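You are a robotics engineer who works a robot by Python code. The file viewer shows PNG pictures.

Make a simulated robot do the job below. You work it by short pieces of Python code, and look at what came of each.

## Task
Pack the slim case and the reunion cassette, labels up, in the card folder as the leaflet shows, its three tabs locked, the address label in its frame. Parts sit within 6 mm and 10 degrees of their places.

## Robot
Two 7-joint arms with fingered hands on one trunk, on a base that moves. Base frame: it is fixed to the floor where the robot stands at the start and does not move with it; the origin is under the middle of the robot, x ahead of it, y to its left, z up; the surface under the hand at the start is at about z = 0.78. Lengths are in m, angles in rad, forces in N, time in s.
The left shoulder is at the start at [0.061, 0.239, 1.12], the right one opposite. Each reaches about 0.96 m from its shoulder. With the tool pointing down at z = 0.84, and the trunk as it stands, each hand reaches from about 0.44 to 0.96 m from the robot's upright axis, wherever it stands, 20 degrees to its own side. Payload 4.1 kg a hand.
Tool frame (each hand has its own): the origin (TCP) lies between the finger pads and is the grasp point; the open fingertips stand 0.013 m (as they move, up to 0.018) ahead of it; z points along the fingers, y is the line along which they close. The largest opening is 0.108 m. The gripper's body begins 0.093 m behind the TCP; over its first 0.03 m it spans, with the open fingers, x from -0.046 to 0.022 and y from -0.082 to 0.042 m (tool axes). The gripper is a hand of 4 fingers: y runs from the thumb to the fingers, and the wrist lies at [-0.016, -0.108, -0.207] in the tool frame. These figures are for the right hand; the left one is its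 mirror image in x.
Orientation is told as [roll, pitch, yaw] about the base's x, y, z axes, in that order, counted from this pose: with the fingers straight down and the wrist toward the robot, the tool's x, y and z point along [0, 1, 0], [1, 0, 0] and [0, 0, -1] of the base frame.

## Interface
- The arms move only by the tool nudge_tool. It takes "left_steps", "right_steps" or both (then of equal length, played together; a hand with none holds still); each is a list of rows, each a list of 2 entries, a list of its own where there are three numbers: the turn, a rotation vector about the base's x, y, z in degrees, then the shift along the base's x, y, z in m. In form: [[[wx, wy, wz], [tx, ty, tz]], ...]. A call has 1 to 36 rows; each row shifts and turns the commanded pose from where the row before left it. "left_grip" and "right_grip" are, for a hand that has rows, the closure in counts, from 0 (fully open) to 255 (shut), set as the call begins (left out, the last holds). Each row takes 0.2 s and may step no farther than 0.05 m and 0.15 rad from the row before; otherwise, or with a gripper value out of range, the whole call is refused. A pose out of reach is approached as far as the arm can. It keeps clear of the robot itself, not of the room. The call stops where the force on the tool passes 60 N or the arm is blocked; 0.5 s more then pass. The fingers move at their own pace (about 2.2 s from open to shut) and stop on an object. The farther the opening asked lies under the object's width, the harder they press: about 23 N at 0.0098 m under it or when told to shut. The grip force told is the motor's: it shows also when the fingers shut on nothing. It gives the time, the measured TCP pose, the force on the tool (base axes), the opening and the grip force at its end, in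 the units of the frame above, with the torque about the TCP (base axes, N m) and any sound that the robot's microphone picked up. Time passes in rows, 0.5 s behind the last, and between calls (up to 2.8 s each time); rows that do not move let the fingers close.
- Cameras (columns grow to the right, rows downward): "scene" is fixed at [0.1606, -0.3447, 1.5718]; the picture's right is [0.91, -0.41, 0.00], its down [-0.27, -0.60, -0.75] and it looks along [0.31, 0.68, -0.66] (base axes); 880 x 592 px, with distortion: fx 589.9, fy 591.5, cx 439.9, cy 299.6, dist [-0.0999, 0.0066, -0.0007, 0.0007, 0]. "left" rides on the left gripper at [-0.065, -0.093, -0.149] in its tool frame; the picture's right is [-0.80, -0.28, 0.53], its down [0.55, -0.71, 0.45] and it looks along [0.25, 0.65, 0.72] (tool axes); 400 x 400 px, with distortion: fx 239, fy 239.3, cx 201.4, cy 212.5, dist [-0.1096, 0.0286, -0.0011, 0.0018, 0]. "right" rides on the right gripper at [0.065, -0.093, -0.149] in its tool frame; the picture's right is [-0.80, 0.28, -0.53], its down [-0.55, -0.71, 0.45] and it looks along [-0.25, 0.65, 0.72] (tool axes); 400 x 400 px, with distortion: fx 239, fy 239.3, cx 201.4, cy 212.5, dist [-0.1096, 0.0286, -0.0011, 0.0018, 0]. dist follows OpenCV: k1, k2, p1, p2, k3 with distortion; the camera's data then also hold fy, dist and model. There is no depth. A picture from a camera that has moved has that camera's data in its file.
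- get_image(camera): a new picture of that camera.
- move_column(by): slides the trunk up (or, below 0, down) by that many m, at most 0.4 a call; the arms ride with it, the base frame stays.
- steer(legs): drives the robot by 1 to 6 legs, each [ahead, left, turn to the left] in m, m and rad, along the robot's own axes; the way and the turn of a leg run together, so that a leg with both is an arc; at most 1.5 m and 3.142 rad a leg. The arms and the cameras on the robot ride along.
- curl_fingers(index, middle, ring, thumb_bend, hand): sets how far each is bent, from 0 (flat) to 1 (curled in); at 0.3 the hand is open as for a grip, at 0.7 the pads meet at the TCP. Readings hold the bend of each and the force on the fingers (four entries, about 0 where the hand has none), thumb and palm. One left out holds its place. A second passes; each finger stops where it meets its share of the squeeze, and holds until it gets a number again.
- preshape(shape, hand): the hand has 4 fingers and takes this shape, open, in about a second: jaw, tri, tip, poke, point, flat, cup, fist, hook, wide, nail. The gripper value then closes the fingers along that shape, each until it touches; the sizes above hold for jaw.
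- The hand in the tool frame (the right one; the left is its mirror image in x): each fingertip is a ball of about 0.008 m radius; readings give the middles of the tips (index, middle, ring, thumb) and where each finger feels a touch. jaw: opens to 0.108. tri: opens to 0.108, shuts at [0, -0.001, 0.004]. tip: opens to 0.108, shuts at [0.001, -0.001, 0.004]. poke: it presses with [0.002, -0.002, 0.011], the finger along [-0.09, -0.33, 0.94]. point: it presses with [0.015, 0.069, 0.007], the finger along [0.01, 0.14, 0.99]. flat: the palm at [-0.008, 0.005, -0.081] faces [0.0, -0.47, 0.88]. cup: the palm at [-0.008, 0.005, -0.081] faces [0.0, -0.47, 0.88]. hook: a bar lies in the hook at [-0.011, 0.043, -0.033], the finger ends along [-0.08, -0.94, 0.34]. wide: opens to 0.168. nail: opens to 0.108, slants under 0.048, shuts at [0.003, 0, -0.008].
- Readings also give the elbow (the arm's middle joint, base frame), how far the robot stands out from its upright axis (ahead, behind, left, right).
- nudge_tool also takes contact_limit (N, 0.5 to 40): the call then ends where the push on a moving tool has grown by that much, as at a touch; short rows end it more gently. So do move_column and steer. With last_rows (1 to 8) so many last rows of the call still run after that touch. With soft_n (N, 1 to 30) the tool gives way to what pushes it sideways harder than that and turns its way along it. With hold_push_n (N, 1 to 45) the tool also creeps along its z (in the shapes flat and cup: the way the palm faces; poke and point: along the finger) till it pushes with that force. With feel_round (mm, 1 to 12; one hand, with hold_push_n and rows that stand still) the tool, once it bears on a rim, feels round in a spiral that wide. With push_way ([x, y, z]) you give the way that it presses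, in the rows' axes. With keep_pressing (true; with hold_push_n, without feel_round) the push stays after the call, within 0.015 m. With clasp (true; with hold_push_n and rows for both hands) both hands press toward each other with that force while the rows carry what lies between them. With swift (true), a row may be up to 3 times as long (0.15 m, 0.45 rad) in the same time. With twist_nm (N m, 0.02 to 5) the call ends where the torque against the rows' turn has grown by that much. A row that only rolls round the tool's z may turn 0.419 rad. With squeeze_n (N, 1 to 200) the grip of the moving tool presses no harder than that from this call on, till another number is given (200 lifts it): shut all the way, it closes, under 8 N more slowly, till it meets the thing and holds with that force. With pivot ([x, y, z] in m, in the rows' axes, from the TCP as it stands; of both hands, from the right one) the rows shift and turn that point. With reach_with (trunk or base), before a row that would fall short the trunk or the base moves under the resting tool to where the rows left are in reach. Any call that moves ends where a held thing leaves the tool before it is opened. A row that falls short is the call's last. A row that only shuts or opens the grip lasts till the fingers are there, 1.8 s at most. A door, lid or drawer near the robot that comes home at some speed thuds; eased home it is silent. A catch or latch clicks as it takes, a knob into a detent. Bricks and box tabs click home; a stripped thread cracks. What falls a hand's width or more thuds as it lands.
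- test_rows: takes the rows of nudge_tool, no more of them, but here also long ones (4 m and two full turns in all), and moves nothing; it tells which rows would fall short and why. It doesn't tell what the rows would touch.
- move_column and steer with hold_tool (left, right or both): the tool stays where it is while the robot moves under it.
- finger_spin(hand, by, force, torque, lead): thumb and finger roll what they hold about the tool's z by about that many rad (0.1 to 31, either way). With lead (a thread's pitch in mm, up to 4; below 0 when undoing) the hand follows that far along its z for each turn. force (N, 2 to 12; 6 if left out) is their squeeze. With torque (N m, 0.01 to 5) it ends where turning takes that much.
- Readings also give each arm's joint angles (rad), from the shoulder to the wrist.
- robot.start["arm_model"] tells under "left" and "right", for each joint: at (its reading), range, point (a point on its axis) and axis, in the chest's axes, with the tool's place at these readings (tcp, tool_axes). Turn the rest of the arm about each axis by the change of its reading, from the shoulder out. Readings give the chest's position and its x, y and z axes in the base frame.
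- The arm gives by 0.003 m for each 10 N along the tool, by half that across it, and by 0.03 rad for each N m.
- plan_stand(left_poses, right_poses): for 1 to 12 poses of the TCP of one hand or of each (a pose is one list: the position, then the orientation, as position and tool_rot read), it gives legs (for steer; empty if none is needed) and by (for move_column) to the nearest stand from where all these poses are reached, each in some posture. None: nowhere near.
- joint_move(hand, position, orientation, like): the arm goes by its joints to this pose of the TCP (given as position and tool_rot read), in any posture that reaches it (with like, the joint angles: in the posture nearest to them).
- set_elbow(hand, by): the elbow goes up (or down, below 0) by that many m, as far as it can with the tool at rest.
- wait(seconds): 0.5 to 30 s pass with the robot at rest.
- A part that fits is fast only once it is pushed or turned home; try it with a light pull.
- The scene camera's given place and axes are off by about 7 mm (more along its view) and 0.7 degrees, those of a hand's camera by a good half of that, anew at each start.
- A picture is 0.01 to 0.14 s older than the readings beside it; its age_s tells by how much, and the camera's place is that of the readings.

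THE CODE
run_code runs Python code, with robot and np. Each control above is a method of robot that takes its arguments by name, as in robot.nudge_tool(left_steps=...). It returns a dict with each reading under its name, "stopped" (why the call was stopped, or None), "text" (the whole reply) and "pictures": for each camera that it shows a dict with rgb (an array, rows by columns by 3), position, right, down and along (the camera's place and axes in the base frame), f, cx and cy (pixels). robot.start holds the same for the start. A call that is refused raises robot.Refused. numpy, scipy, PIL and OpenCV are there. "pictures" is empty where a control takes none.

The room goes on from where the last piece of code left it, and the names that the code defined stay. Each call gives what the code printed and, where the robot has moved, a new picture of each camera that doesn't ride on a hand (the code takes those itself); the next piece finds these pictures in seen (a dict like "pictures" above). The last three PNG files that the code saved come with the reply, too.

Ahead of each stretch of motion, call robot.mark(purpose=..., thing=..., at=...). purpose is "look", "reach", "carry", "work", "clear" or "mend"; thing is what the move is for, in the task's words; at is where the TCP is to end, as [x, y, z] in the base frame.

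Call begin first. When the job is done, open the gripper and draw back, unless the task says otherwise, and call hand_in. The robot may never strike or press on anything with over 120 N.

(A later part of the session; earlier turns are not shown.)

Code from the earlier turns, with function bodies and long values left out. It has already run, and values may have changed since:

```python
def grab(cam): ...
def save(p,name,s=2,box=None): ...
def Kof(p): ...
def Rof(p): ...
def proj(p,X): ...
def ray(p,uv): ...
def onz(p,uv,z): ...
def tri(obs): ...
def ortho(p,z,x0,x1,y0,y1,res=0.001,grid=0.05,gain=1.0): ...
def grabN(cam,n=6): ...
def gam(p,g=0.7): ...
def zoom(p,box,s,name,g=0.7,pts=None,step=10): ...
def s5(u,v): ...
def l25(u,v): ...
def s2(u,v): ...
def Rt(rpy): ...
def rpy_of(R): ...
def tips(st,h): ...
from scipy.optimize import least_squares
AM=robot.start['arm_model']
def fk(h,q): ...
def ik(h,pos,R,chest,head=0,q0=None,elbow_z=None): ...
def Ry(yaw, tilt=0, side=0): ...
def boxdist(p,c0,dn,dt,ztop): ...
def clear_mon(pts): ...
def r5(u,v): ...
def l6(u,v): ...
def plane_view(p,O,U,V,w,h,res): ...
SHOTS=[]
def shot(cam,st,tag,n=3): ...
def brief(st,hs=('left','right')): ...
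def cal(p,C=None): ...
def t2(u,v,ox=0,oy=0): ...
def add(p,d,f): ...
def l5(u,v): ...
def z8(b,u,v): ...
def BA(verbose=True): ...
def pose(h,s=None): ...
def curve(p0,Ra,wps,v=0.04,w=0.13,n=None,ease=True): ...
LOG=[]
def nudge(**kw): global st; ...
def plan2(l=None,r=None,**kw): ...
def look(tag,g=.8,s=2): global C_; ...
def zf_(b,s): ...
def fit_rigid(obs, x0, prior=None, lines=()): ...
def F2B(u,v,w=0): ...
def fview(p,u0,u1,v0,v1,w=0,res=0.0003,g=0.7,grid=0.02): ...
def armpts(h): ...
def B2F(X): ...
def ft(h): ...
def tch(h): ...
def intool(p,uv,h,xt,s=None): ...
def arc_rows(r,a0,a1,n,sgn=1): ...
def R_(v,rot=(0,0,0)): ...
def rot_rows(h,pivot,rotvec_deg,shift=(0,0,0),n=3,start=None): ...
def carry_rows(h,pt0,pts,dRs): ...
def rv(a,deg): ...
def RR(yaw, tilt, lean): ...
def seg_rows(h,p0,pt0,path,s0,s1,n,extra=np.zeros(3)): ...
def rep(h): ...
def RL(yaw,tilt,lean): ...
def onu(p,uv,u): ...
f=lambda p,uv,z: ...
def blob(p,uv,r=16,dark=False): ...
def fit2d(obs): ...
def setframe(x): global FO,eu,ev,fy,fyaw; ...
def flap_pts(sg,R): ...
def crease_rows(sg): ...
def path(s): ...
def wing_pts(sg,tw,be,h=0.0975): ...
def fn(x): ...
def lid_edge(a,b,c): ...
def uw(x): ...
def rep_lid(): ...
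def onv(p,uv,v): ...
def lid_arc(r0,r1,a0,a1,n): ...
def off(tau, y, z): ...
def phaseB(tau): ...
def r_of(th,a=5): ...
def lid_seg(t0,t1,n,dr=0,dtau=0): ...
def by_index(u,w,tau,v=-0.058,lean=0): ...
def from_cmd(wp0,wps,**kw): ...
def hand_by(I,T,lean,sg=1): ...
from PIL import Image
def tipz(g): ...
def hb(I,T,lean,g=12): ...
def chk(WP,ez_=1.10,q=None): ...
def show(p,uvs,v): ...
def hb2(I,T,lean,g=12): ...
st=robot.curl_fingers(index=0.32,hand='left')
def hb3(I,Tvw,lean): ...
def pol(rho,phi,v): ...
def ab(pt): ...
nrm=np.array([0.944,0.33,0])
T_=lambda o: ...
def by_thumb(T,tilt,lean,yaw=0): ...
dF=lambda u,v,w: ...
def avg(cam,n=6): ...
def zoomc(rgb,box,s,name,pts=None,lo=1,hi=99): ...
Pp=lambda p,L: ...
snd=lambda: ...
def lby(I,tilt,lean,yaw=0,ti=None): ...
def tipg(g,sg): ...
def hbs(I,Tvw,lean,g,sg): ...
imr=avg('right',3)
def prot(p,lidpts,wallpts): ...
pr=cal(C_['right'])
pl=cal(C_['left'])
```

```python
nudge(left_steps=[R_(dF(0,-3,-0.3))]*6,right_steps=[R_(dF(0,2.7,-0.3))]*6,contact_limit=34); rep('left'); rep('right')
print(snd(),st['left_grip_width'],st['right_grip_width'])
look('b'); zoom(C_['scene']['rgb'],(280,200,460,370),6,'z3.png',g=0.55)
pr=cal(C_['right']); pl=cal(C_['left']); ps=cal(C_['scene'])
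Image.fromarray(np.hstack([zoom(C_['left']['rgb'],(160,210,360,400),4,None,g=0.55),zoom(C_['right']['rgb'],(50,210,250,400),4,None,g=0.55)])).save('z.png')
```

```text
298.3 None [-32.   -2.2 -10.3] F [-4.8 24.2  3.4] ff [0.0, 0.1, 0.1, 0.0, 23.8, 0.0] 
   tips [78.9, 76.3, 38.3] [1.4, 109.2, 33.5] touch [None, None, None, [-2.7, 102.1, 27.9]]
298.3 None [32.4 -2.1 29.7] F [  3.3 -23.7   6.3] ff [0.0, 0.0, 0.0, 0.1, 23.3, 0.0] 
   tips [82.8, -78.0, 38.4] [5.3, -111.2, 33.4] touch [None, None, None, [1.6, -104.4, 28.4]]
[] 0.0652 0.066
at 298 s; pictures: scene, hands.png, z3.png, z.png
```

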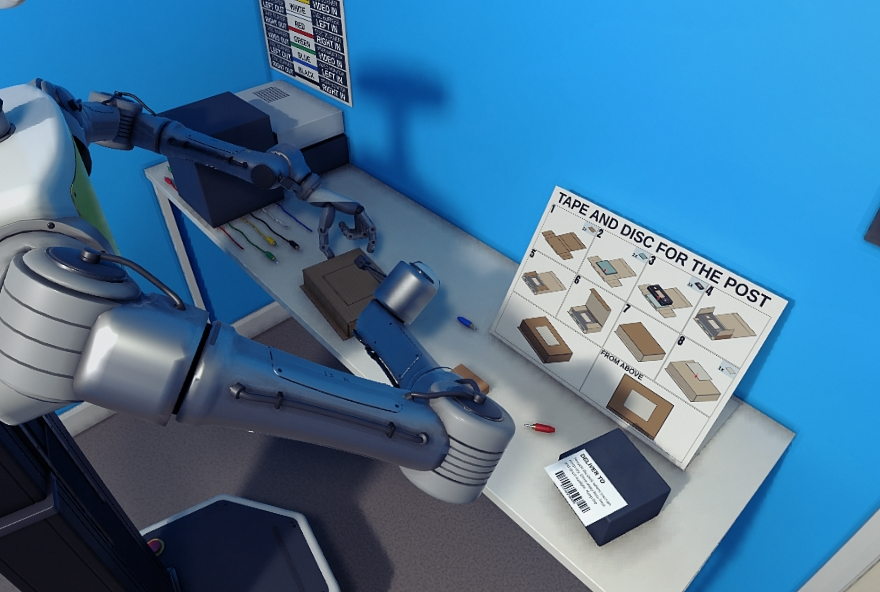

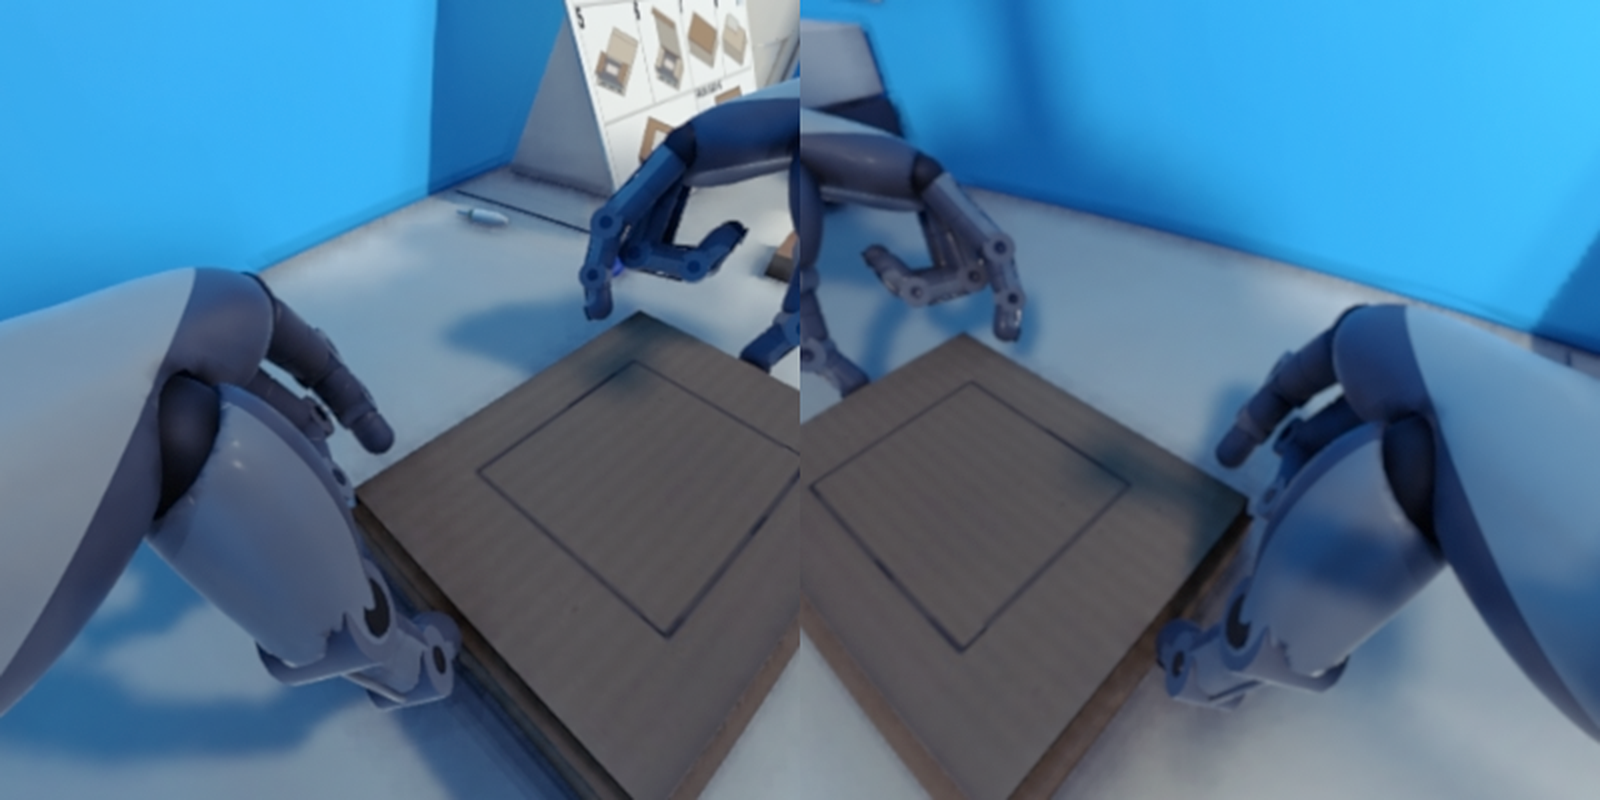

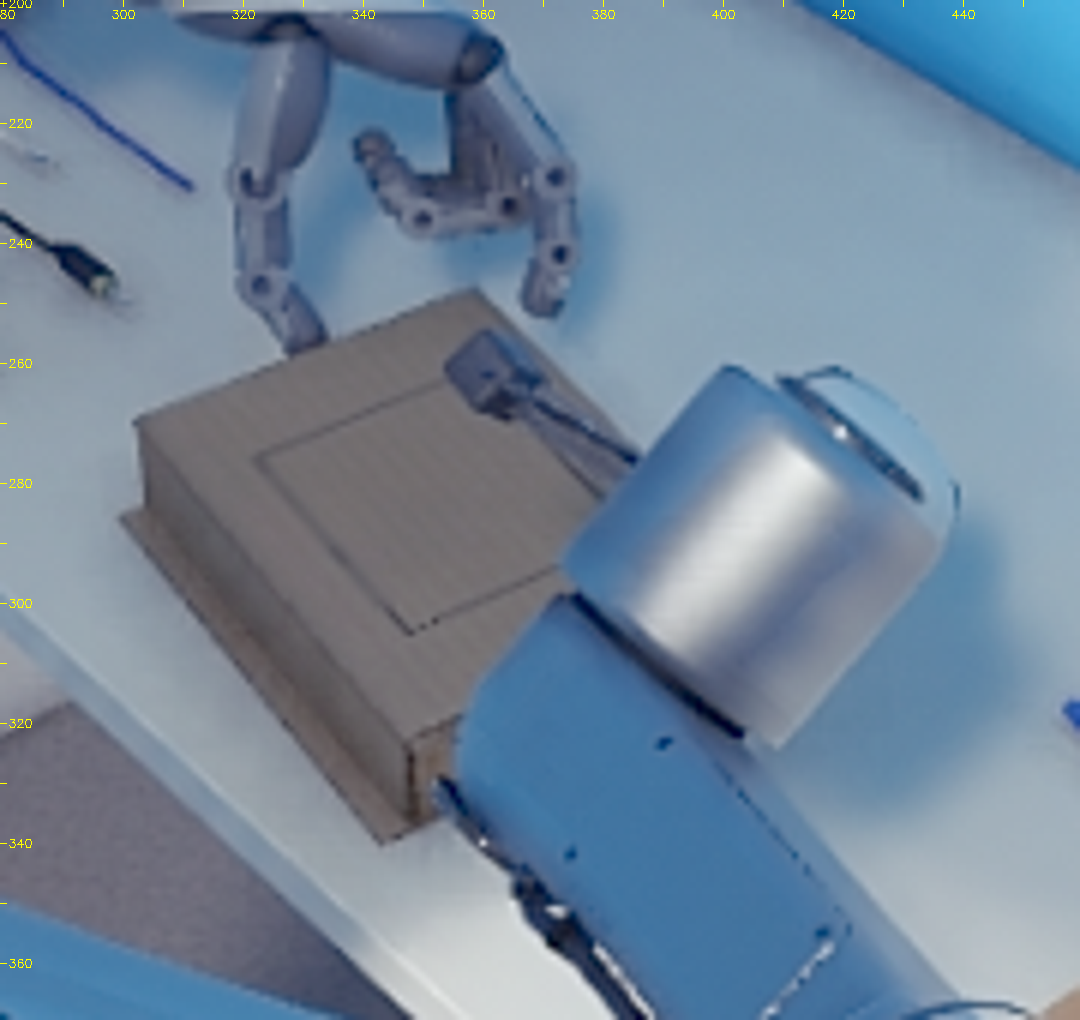

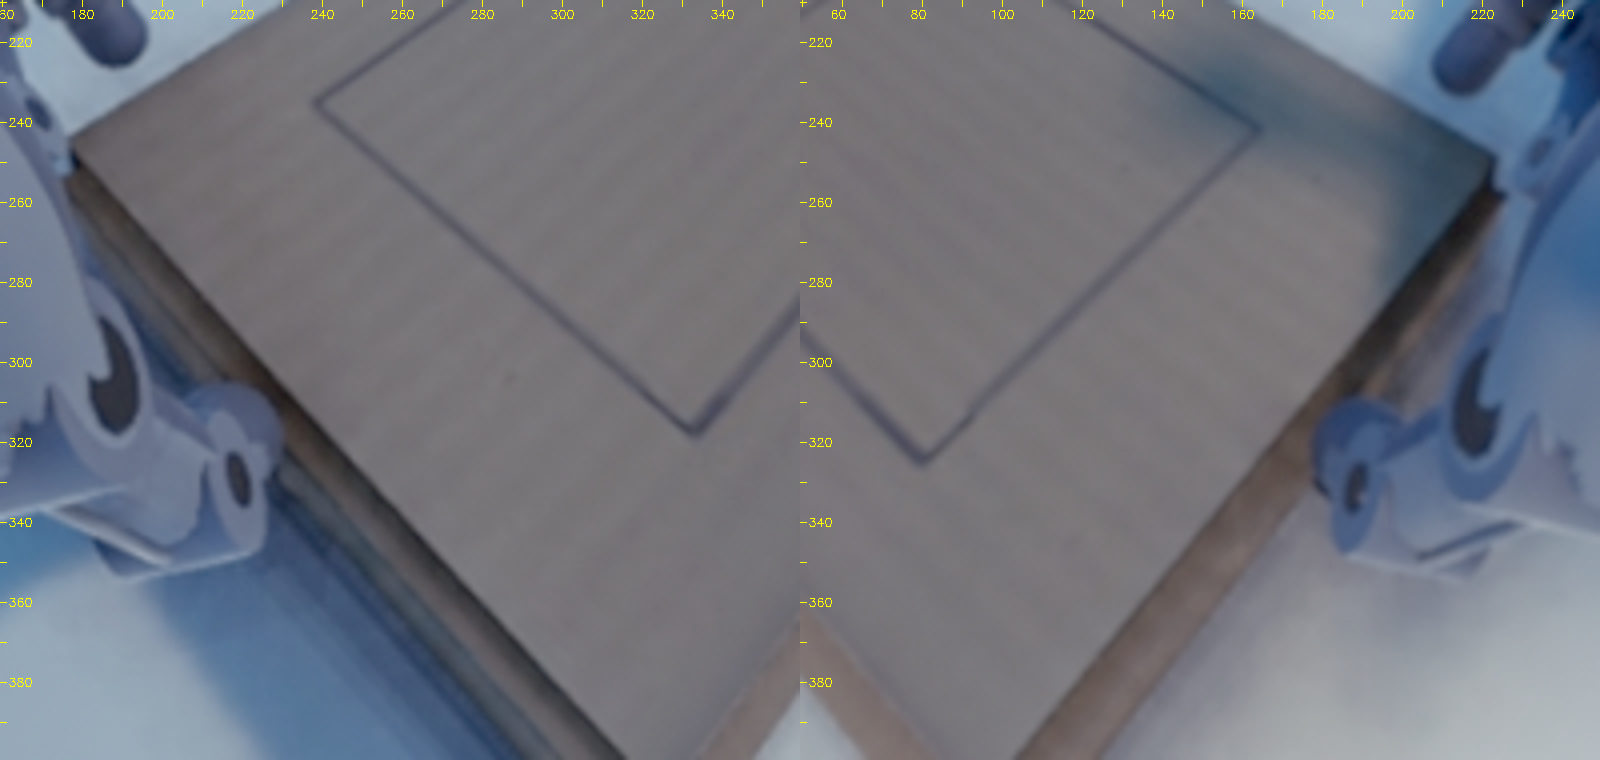

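```python
print(prot(pl,[(178,246),(316.5,399)],[(209,293),(301,399)]))
print(prot(pr,[(222.5,250),(102.5,399)],[(225.5,259),(124.5,399)]))
nudge(left_steps=[R_(dF(0.2,-1.8,0))]*4,right_steps=[R_(dF(0.2,1.8,0))]*4); rep('left'); rep('right')
print(snd())
look('b'); zoom(C_['scene']['rgb'],(280,200,460,370),6,'z3.png',g=0.55)
pr=cal(C_['right']); pl=cal(C_['left']); ps=cal(C_['scene'])
Image.fromarray(np.hstack([zoom(C_['left']['rgb'],(160,210,360,400),4,None,g=0.55),zoom(C_['right']['rgb'],(50,210,250,400),4,None,g=0.55)])).save('z.png')
```

```text
(array([[ 62.2,  98.6,  36.5],
       [-63.8,  96.2,  36.5]]), array([[ 18.7, 102.2,  32.5],
       [-59.3, 101.3,  32.5]]), np.float64(4.3))
(array([[ 66.7, -95.8,  36.5],
       [-58.6, -99.1,  36.5]]), array([[  63.4, -101.4,   32.5],
       [ -51.2, -107.6,   32.5]]), np.float64(7.1))
299.6 None [-31.5  -2.  -11.2] F [-7.5 36.1  1.9] ff [0.0, 0.0, 0.0, 0.1, 37.6, 0.0] 
   tips [79.9, 73.5, 37.8] [4.5, 106.4, 34.1] touch [None, None, None, [-1.0, 100.4, 27.0]]
299.6 None [31.9 -1.8 30.5] F [  3.  -35.9   7.6] ff [0.0, 0.1, 0.0, 0.0, 36.2, 0.1] 
   tips [83.8, -75.0, 39.0] [7.4, -108.4, 35.1] touch [None, None, None, [2.6, -103.1, 28.7]]
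[]
at 300 s; pictures: scene, hands.png, z3.png, z.png
```

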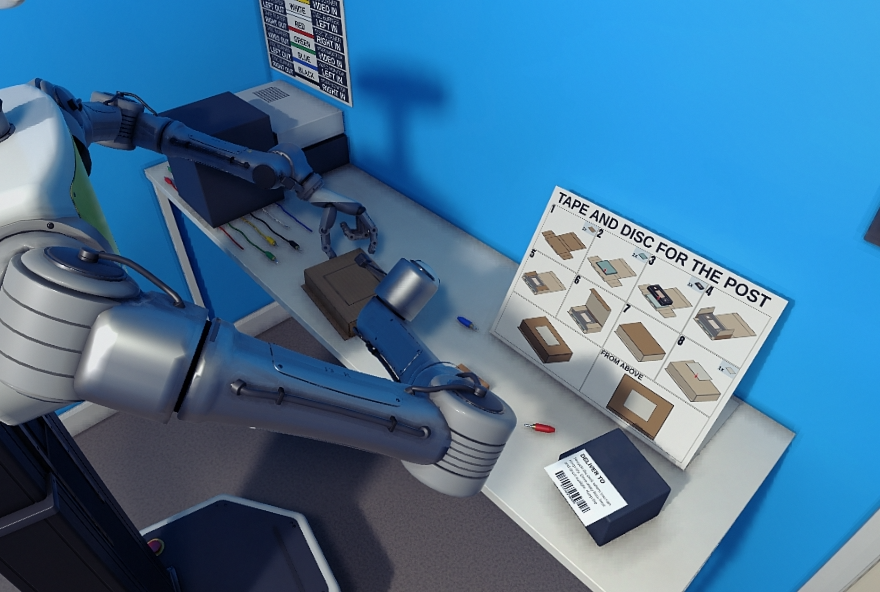

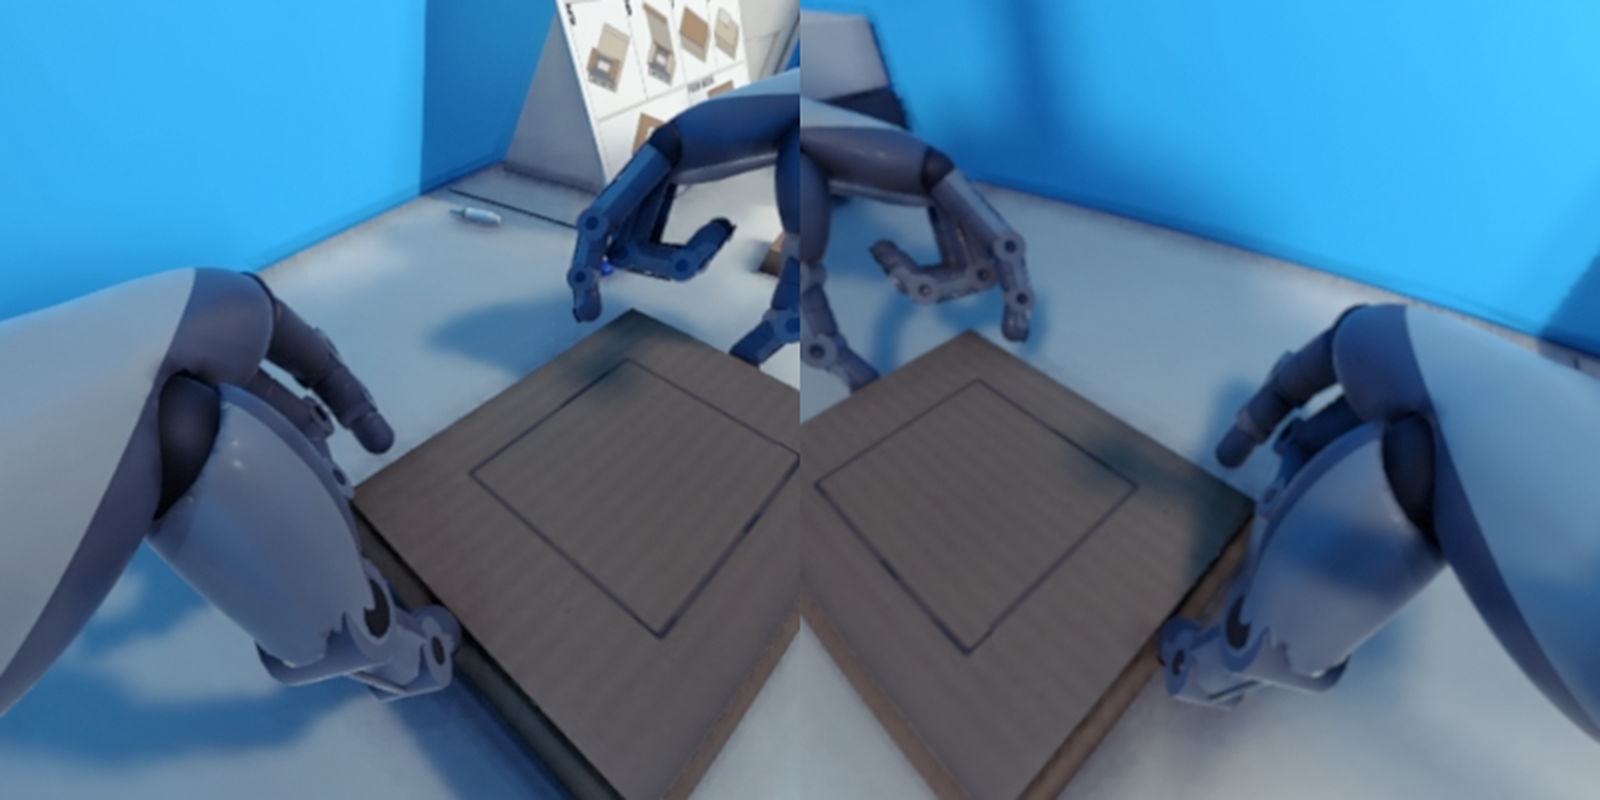

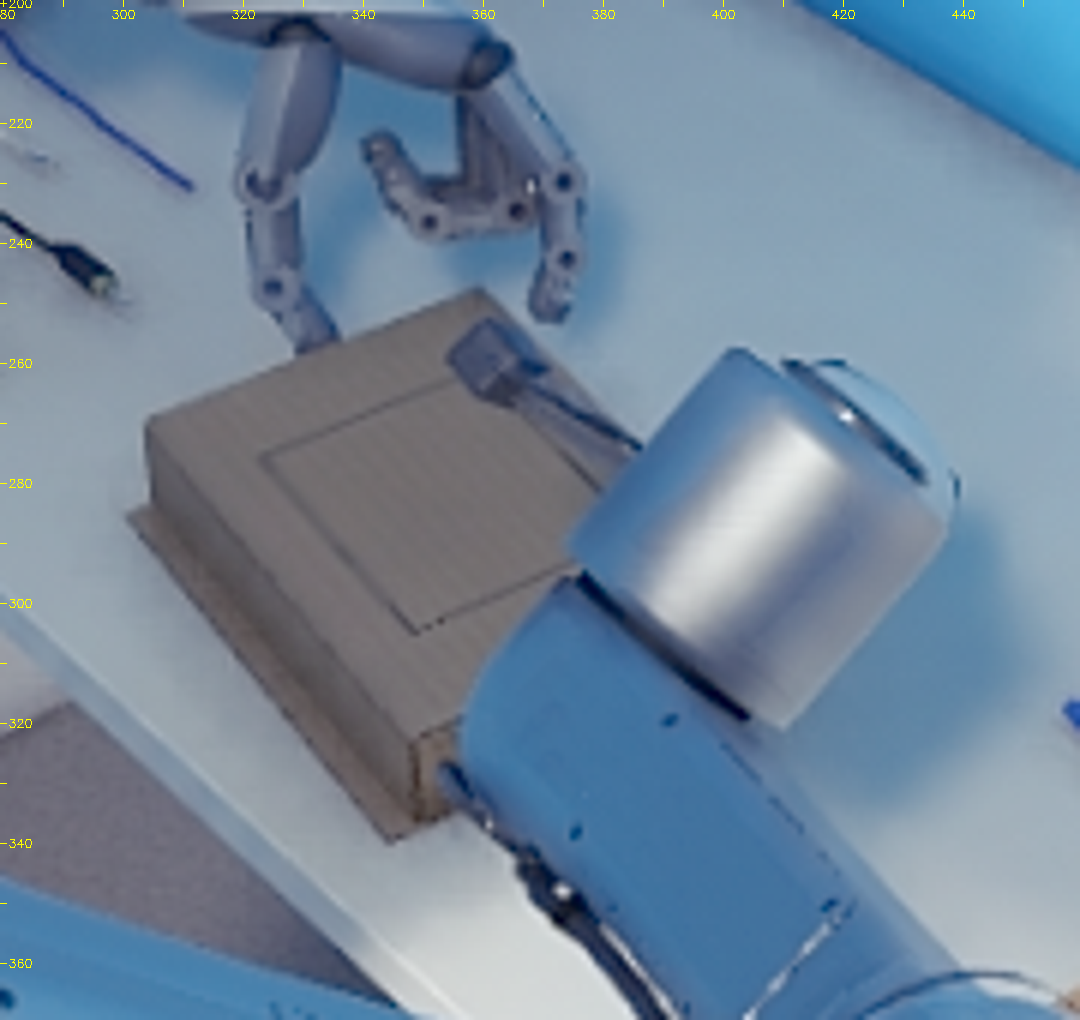

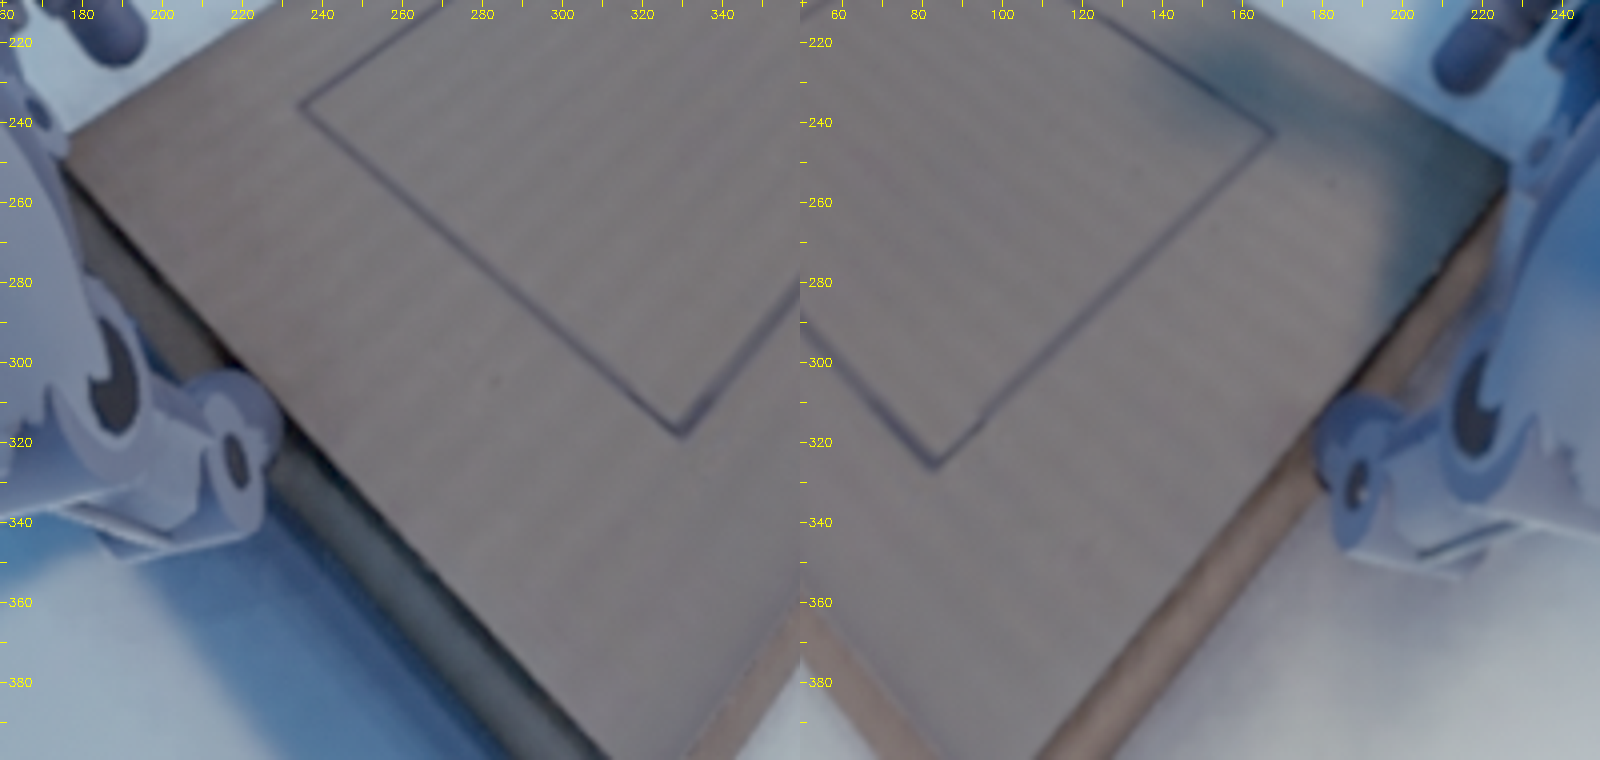

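```python
ims=avg('scene',4)
zoom(ims.astype(np.uint8),(530,415,690,560),8,'z.png',g=0.55)
```

```text
at 300 s; pictures: z.png
```

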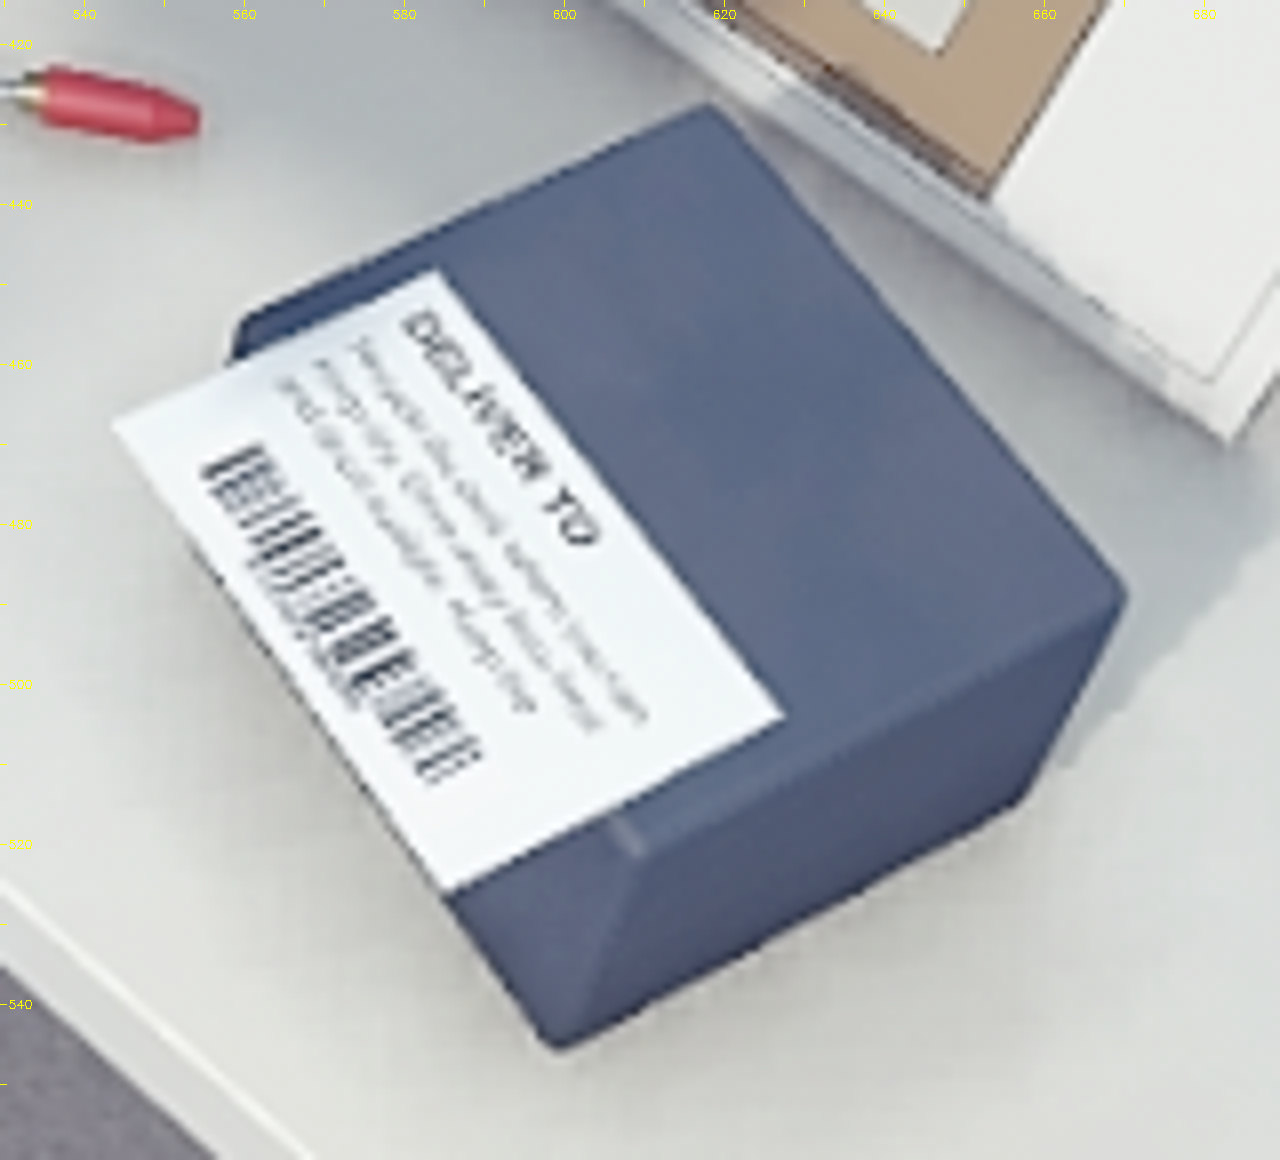

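```python
import inspect
look('L0')
im=avg('scene',8).astype(np.uint8)
Image.fromarray(im).save('scene.png')
zoom(im,(500,390,720,580),5,'z.png',g=0.8)
```

```text
at 300 s; pictures: hands.png, scene.png, z.png
```

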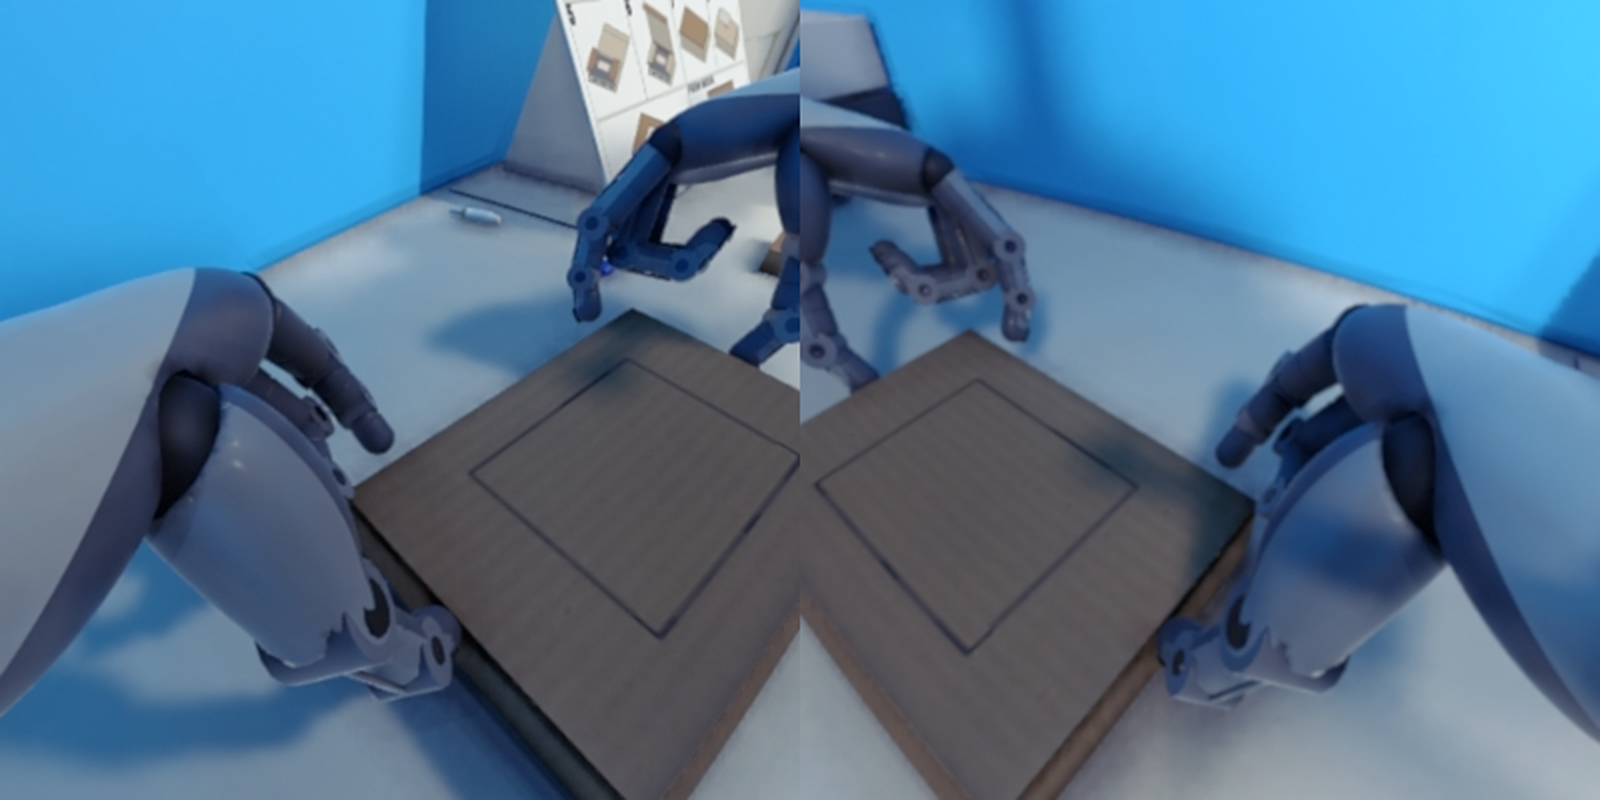

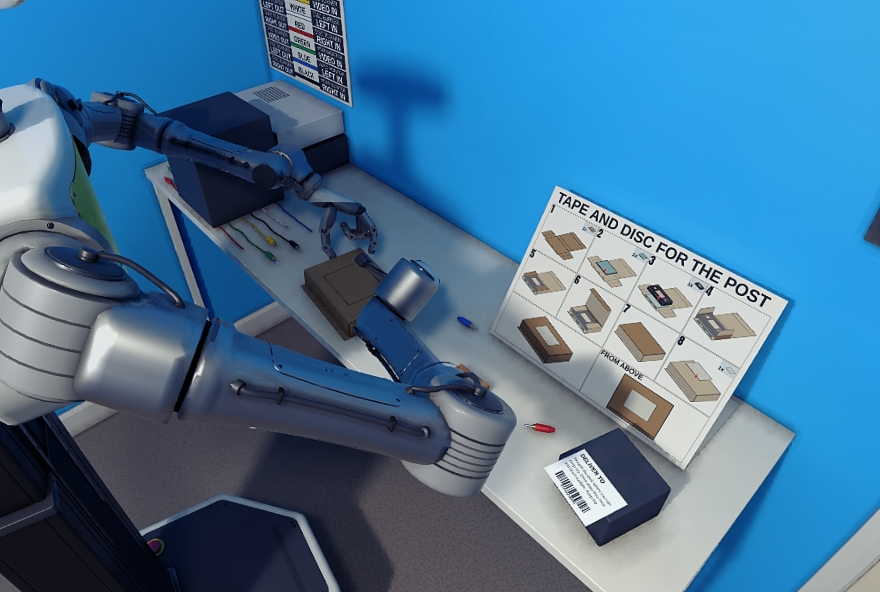

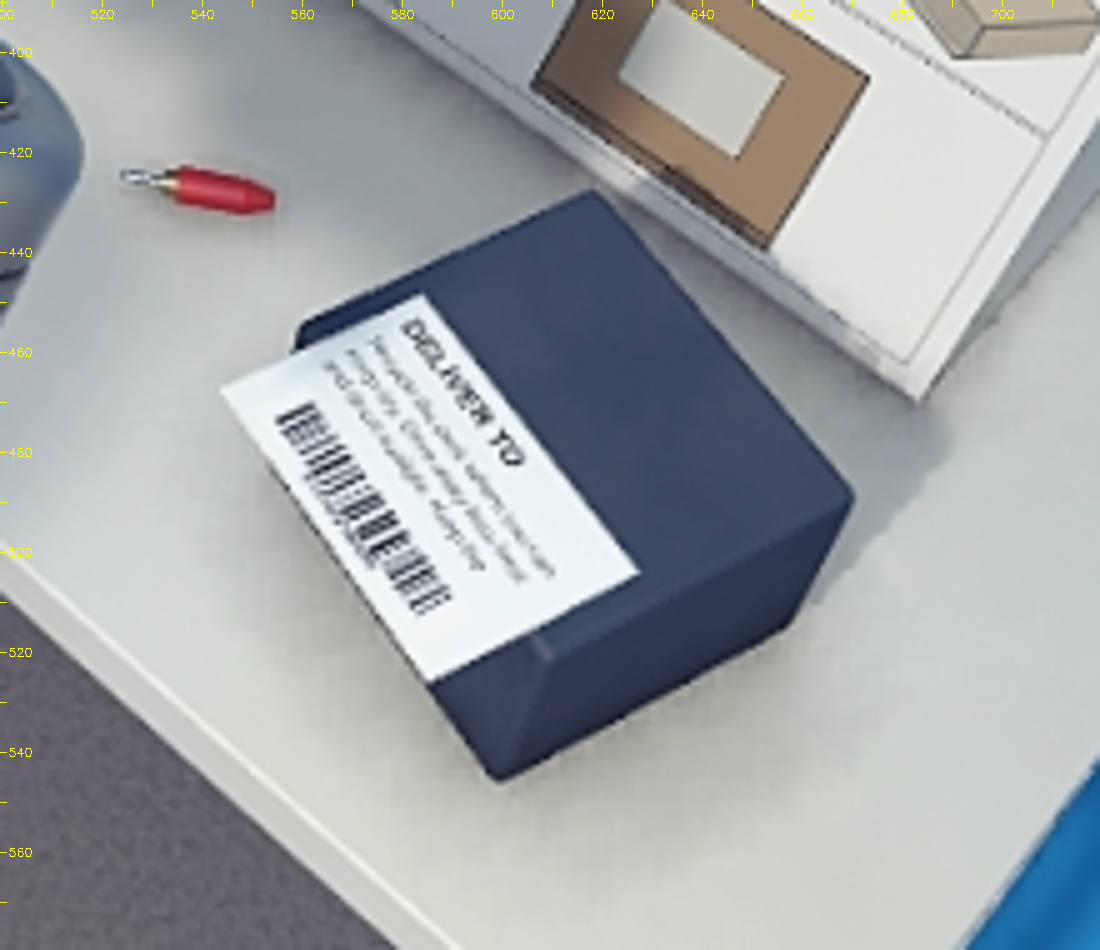

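```python
psc=cal(C_['scene'])
bot=onz(psc,[(599,546),(657.5,515)],0.7805); print(bot)
for b,uv in zip(bot,[(609.5,521.3),(670.5,488.5)]):
    s=least_squares(lambda h:proj(psc,b+np.array([0,0,h[0]]))[0]-np.array(uv),[0.05]); print(s.x,s.fun)
for H in [0.05,0.06,0.07,0.08]:
    L=onz(psc,[(543.3,467.5),(584,448.3),(627.5,504),(584.8,526.3)],0.7805+H)
    B=onz(psc,[(559,454),(618.5,427),(671,488.5),(609.5,521.3)],0.7805+H)
    print(H,L.round(4)[:,:2].tolist(),[round(1000*np.linalg.norm(L[i]-L[(i+1)%4]),1) for i in range(4)],[round(np.degrees(np.arctan2(*(L[(i+1)%4]-L[i])[[1,0]])),1) for i in range(4)])
    print('   ',B.round(4)[:,:2].tolist(),[round(1000*np.linalg.norm(B[i]-B[(i+1)%4]),1) for i in range(4)],[round(np.degrees(np.arctan2(*(B[(i+1)%4]-B[i])[[1,0]])),1) for i in range(4)])
# table edge
E=onz(psc,[(500,499),(592,580),(540,534)],0.7805); print(E, E[:,:2]@np.array(nrm)[:2])
print(len(SHOTS), [ (i,s['tag'],s['cam']) for i,s in enumerate(SHOTS[:24])])
```

```text
[[ 0.51892777 -0.09300267  0.7805    ]
 [ 0.62543977 -0.09066621  0.7805    ]]
[0.07196439] [-0.07260766 -0.03044406]
[0.07317976] [0.63015885 0.32608458]
0.05 [[0.4918, 0.0265], [0.5651, 0.0294], [0.5684, -0.0746], [0.495, -0.077]] [np.float64(73.4), np.float64(104.1), np.float64(73.4), np.float64(103.6)] [np.float64(2.3), np.float64(-88.2), np.float64(-178.1), np.float64(91.8)]
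    [[0.5253, 0.0367], [0.6366, 0.0395], [0.6406, -0.082], [0.5299, -0.0854]] [np.float64(111.3), np.float64(121.6), np.float64(110.7), np.float64(122.2)] [np.float64(1.4), np.float64(-88.1), np.float64(-178.2), np.float64(92.2)]
0.06 [[0.4873, 0.0215], [0.5596, 0.0244], [0.5629, -0.0783], [0.4905, -0.0806]] [np.float64(72.4), np.float64(102.7), np.float64(72.5), np.float64(102.2)] [np.float64(2.3), np.float64(-88.2), np.float64(-178.1), np.float64(91.8)]
    [[0.5204, 0.0316], [0.6302, 0.0344], [0.6341, -0.0855], [0.5249, -0.0889]] [np.float64(109.8), np.float64(119.9), np.float64(109.2), np.float64(120.6)] [np.float64(1.4), np.float64(-88.1), np.float64(-178.2), np.float64(92.2)]
0.07 [[0.4829, 0.0165], [0.5542, 0.0194], [0.5574, -0.0819], [0.486, -0.0842]] [np.float64(71.4), np.float64(101.3), np.float64(71.5), np.float64(100.8)] [np.float64(2.3), np.float64(-88.2), np.float64(-178.1), np.float64(91.8)]
    [[0.5155, 0.0265], [0.6238, 0.0292], [0.6277, -0.0891], [0.52, -0.0924]] [np.float64(108.4), np.float64(118.3), np.float64(107.7), np.float64(118.9)] [np.float64(1.4), np.float64(-88.1), np.float64(-178.2), np.float64(92.2)]
0.08 [[0.4784, 0.0116], [0.5488, 0.0143], [0.5519, -0.0855], [0.4815, -0.0878]] [np.float64(70.4), np.float64(99.9), np.float64(70.5), np.float64(99.4)] [np.float64(2.3), np.float64(-88.2), np.float64(-178.1), np.float64(91.8)]
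    [[0.5105, 0.0213], [0.6174, 0.024], [0.6212, -0.0926], [0.515, -0.0959]] [np.float64(106.9), np.float64(116.7), np.float64(106.3), np.float64(117.3)] [np.float64(1.4), np.float64(-88.1), np.float64(-178.2), np.float64(92.2)]
[[ 0.42680737  0.03148676  0.7805    ]
 [ 0.48222589 -0.12976197  0.7805    ]
 [ 0.45245745 -0.04169185  0.7805    ]] [0.41329679 0.41239979 0.41336152]
327 [(0, 'start', 'scene'), (1, 'start', 'left'), (2, 'start', 'right'), (3, 'up', 'scene'), (4, 'up', 'left'), (5, 'up', 'right'), (6, 'stand', 'scene'), (7, 'stand', 'left'), (8, 'stand', 'right'), (9, 'hover', 'scene'), (10, 'hover', 'left'), (11, 'hover', 'right'), (12, 'casegrip', 'scene'), (13, 'casegrip', 'left'), (14, 'casegrip', 'right'), (15, 'caseopen', 'scene'), (16, 'caseopen', 'left'), (17, 'caseopen', 'right'), (18, 'caseup', 'scene'), (19, 'caseup', 'left'), (20, 'caseup', 'right'), (21, 'casegrip2', 'scene'), (22, 'casegrip2', 'left'), (23, 'casegrip2', 'right')]
at 300 s; pictures: none, as the robot has not moved
```

```python
for h in ['right','left']:
    print(h); 
    for k,v in AM[h].items(): print('  ',k,np.round(np.array(v),3).tolist())
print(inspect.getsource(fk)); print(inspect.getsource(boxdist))
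# earlier calls with steer / column
print([ (i,{k:v for k,v in kw.items() if 'steps' not in k}) for i,(kw,s) in enumerate(LOG)][:12])
# frame measure
pl=cal(C_['left']); pr=cal(C_['right'])
zoom(C_['left']['rgb'],(160,140,400,400),4,'zl.png',g=0.7); zoom(C_['right']['rgb'],(0,140,240,400),4,'zr.png',g=0.7)
```

```text
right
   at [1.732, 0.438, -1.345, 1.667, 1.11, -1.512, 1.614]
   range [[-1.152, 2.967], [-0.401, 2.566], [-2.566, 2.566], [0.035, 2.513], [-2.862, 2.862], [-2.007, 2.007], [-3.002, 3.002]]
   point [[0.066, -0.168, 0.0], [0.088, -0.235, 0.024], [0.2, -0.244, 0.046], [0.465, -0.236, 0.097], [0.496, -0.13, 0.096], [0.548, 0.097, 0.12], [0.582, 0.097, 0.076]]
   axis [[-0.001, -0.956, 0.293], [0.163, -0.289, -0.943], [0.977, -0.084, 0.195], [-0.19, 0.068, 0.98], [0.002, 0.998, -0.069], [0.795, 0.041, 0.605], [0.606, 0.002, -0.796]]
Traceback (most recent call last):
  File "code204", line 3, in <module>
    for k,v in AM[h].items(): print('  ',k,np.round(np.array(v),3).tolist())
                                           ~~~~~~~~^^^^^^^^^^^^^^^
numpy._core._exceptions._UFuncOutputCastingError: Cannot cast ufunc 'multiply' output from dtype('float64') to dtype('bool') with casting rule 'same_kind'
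at 300 s; pictures: none, as the robot has not moved
```

```python
for h in ['right','left']:
    print(h, {k:v for k,v in AM[h].items() if k not in ('point','axis')})
pl=cal(C_['left']); pr=cal(C_['right'])
zoom(C_['left']['rgb'],(160,140,400,400),4,'zl.png',g=0.7); zoom(C_['right']['rgb'],(0,140,240,400),4,'zr.png',g=0.7)
s0=robot.start
print({k:s0[k] for k in s0 if 'chest' in k or 'stands' in k or 'travel' in k})
```

```text
right {'at': [1.73189, 0.43755, -1.34478, 1.66714, 1.10968, -1.51233, 1.61443], 'range': [[-1.15192, 2.96706], [-0.40143, 2.56563], [-2.56563, 2.56563], [0.03491, 2.51327], [-2.86234, 2.86234], [-2.00713, 2.00713], [-3.00197, 3.00197]], 'slides': [False, False, False, False, False, False, False], 'tcp': [0.6576, 0.1137, -0.0865], 'tool_axes': [[0.0008, 1.0, 0.0037], [1.0, -0.0008, 0.0051], [0.0051, 0.0037, -1.0]]}
left {'at': [-0.41486, 1.30952, 0.85923, 2.33351, 1.41686, -1.47393, 0.46722], 'range': [[-1.15192, 2.96706], [-0.40143, 2.56563], [-2.56563, 2.56563], [0.03491, 2.51327], [-2.86234, 2.86234], [-2.00713, 2.00713], [-3.00197, 3.00197]], 'slides': [False, False, False, False, False, False, False], 'tcp': [0.4019, 0.5323, -0.0975], 'tool_axes': [[-0.0001, 1.0, 0.0041], [1.0, 0.0001, 0.0051], [0.0051, 0.0041, -1.0]]}
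{'trunk travel left (down, up)': [-0.625, 0.315], 'stands out': [0.746, 0.289, 0.687, 0.314], 'chest position': [0.0034, 0.0037, 1.1189], 'chest axes': [[1.0, 0.0, -0.0031], [0.0, 1.0, -0.0024], [0.0031, 0.0024, 1.0]]}
at 300 s; pictures: zl.png, zr.png
```

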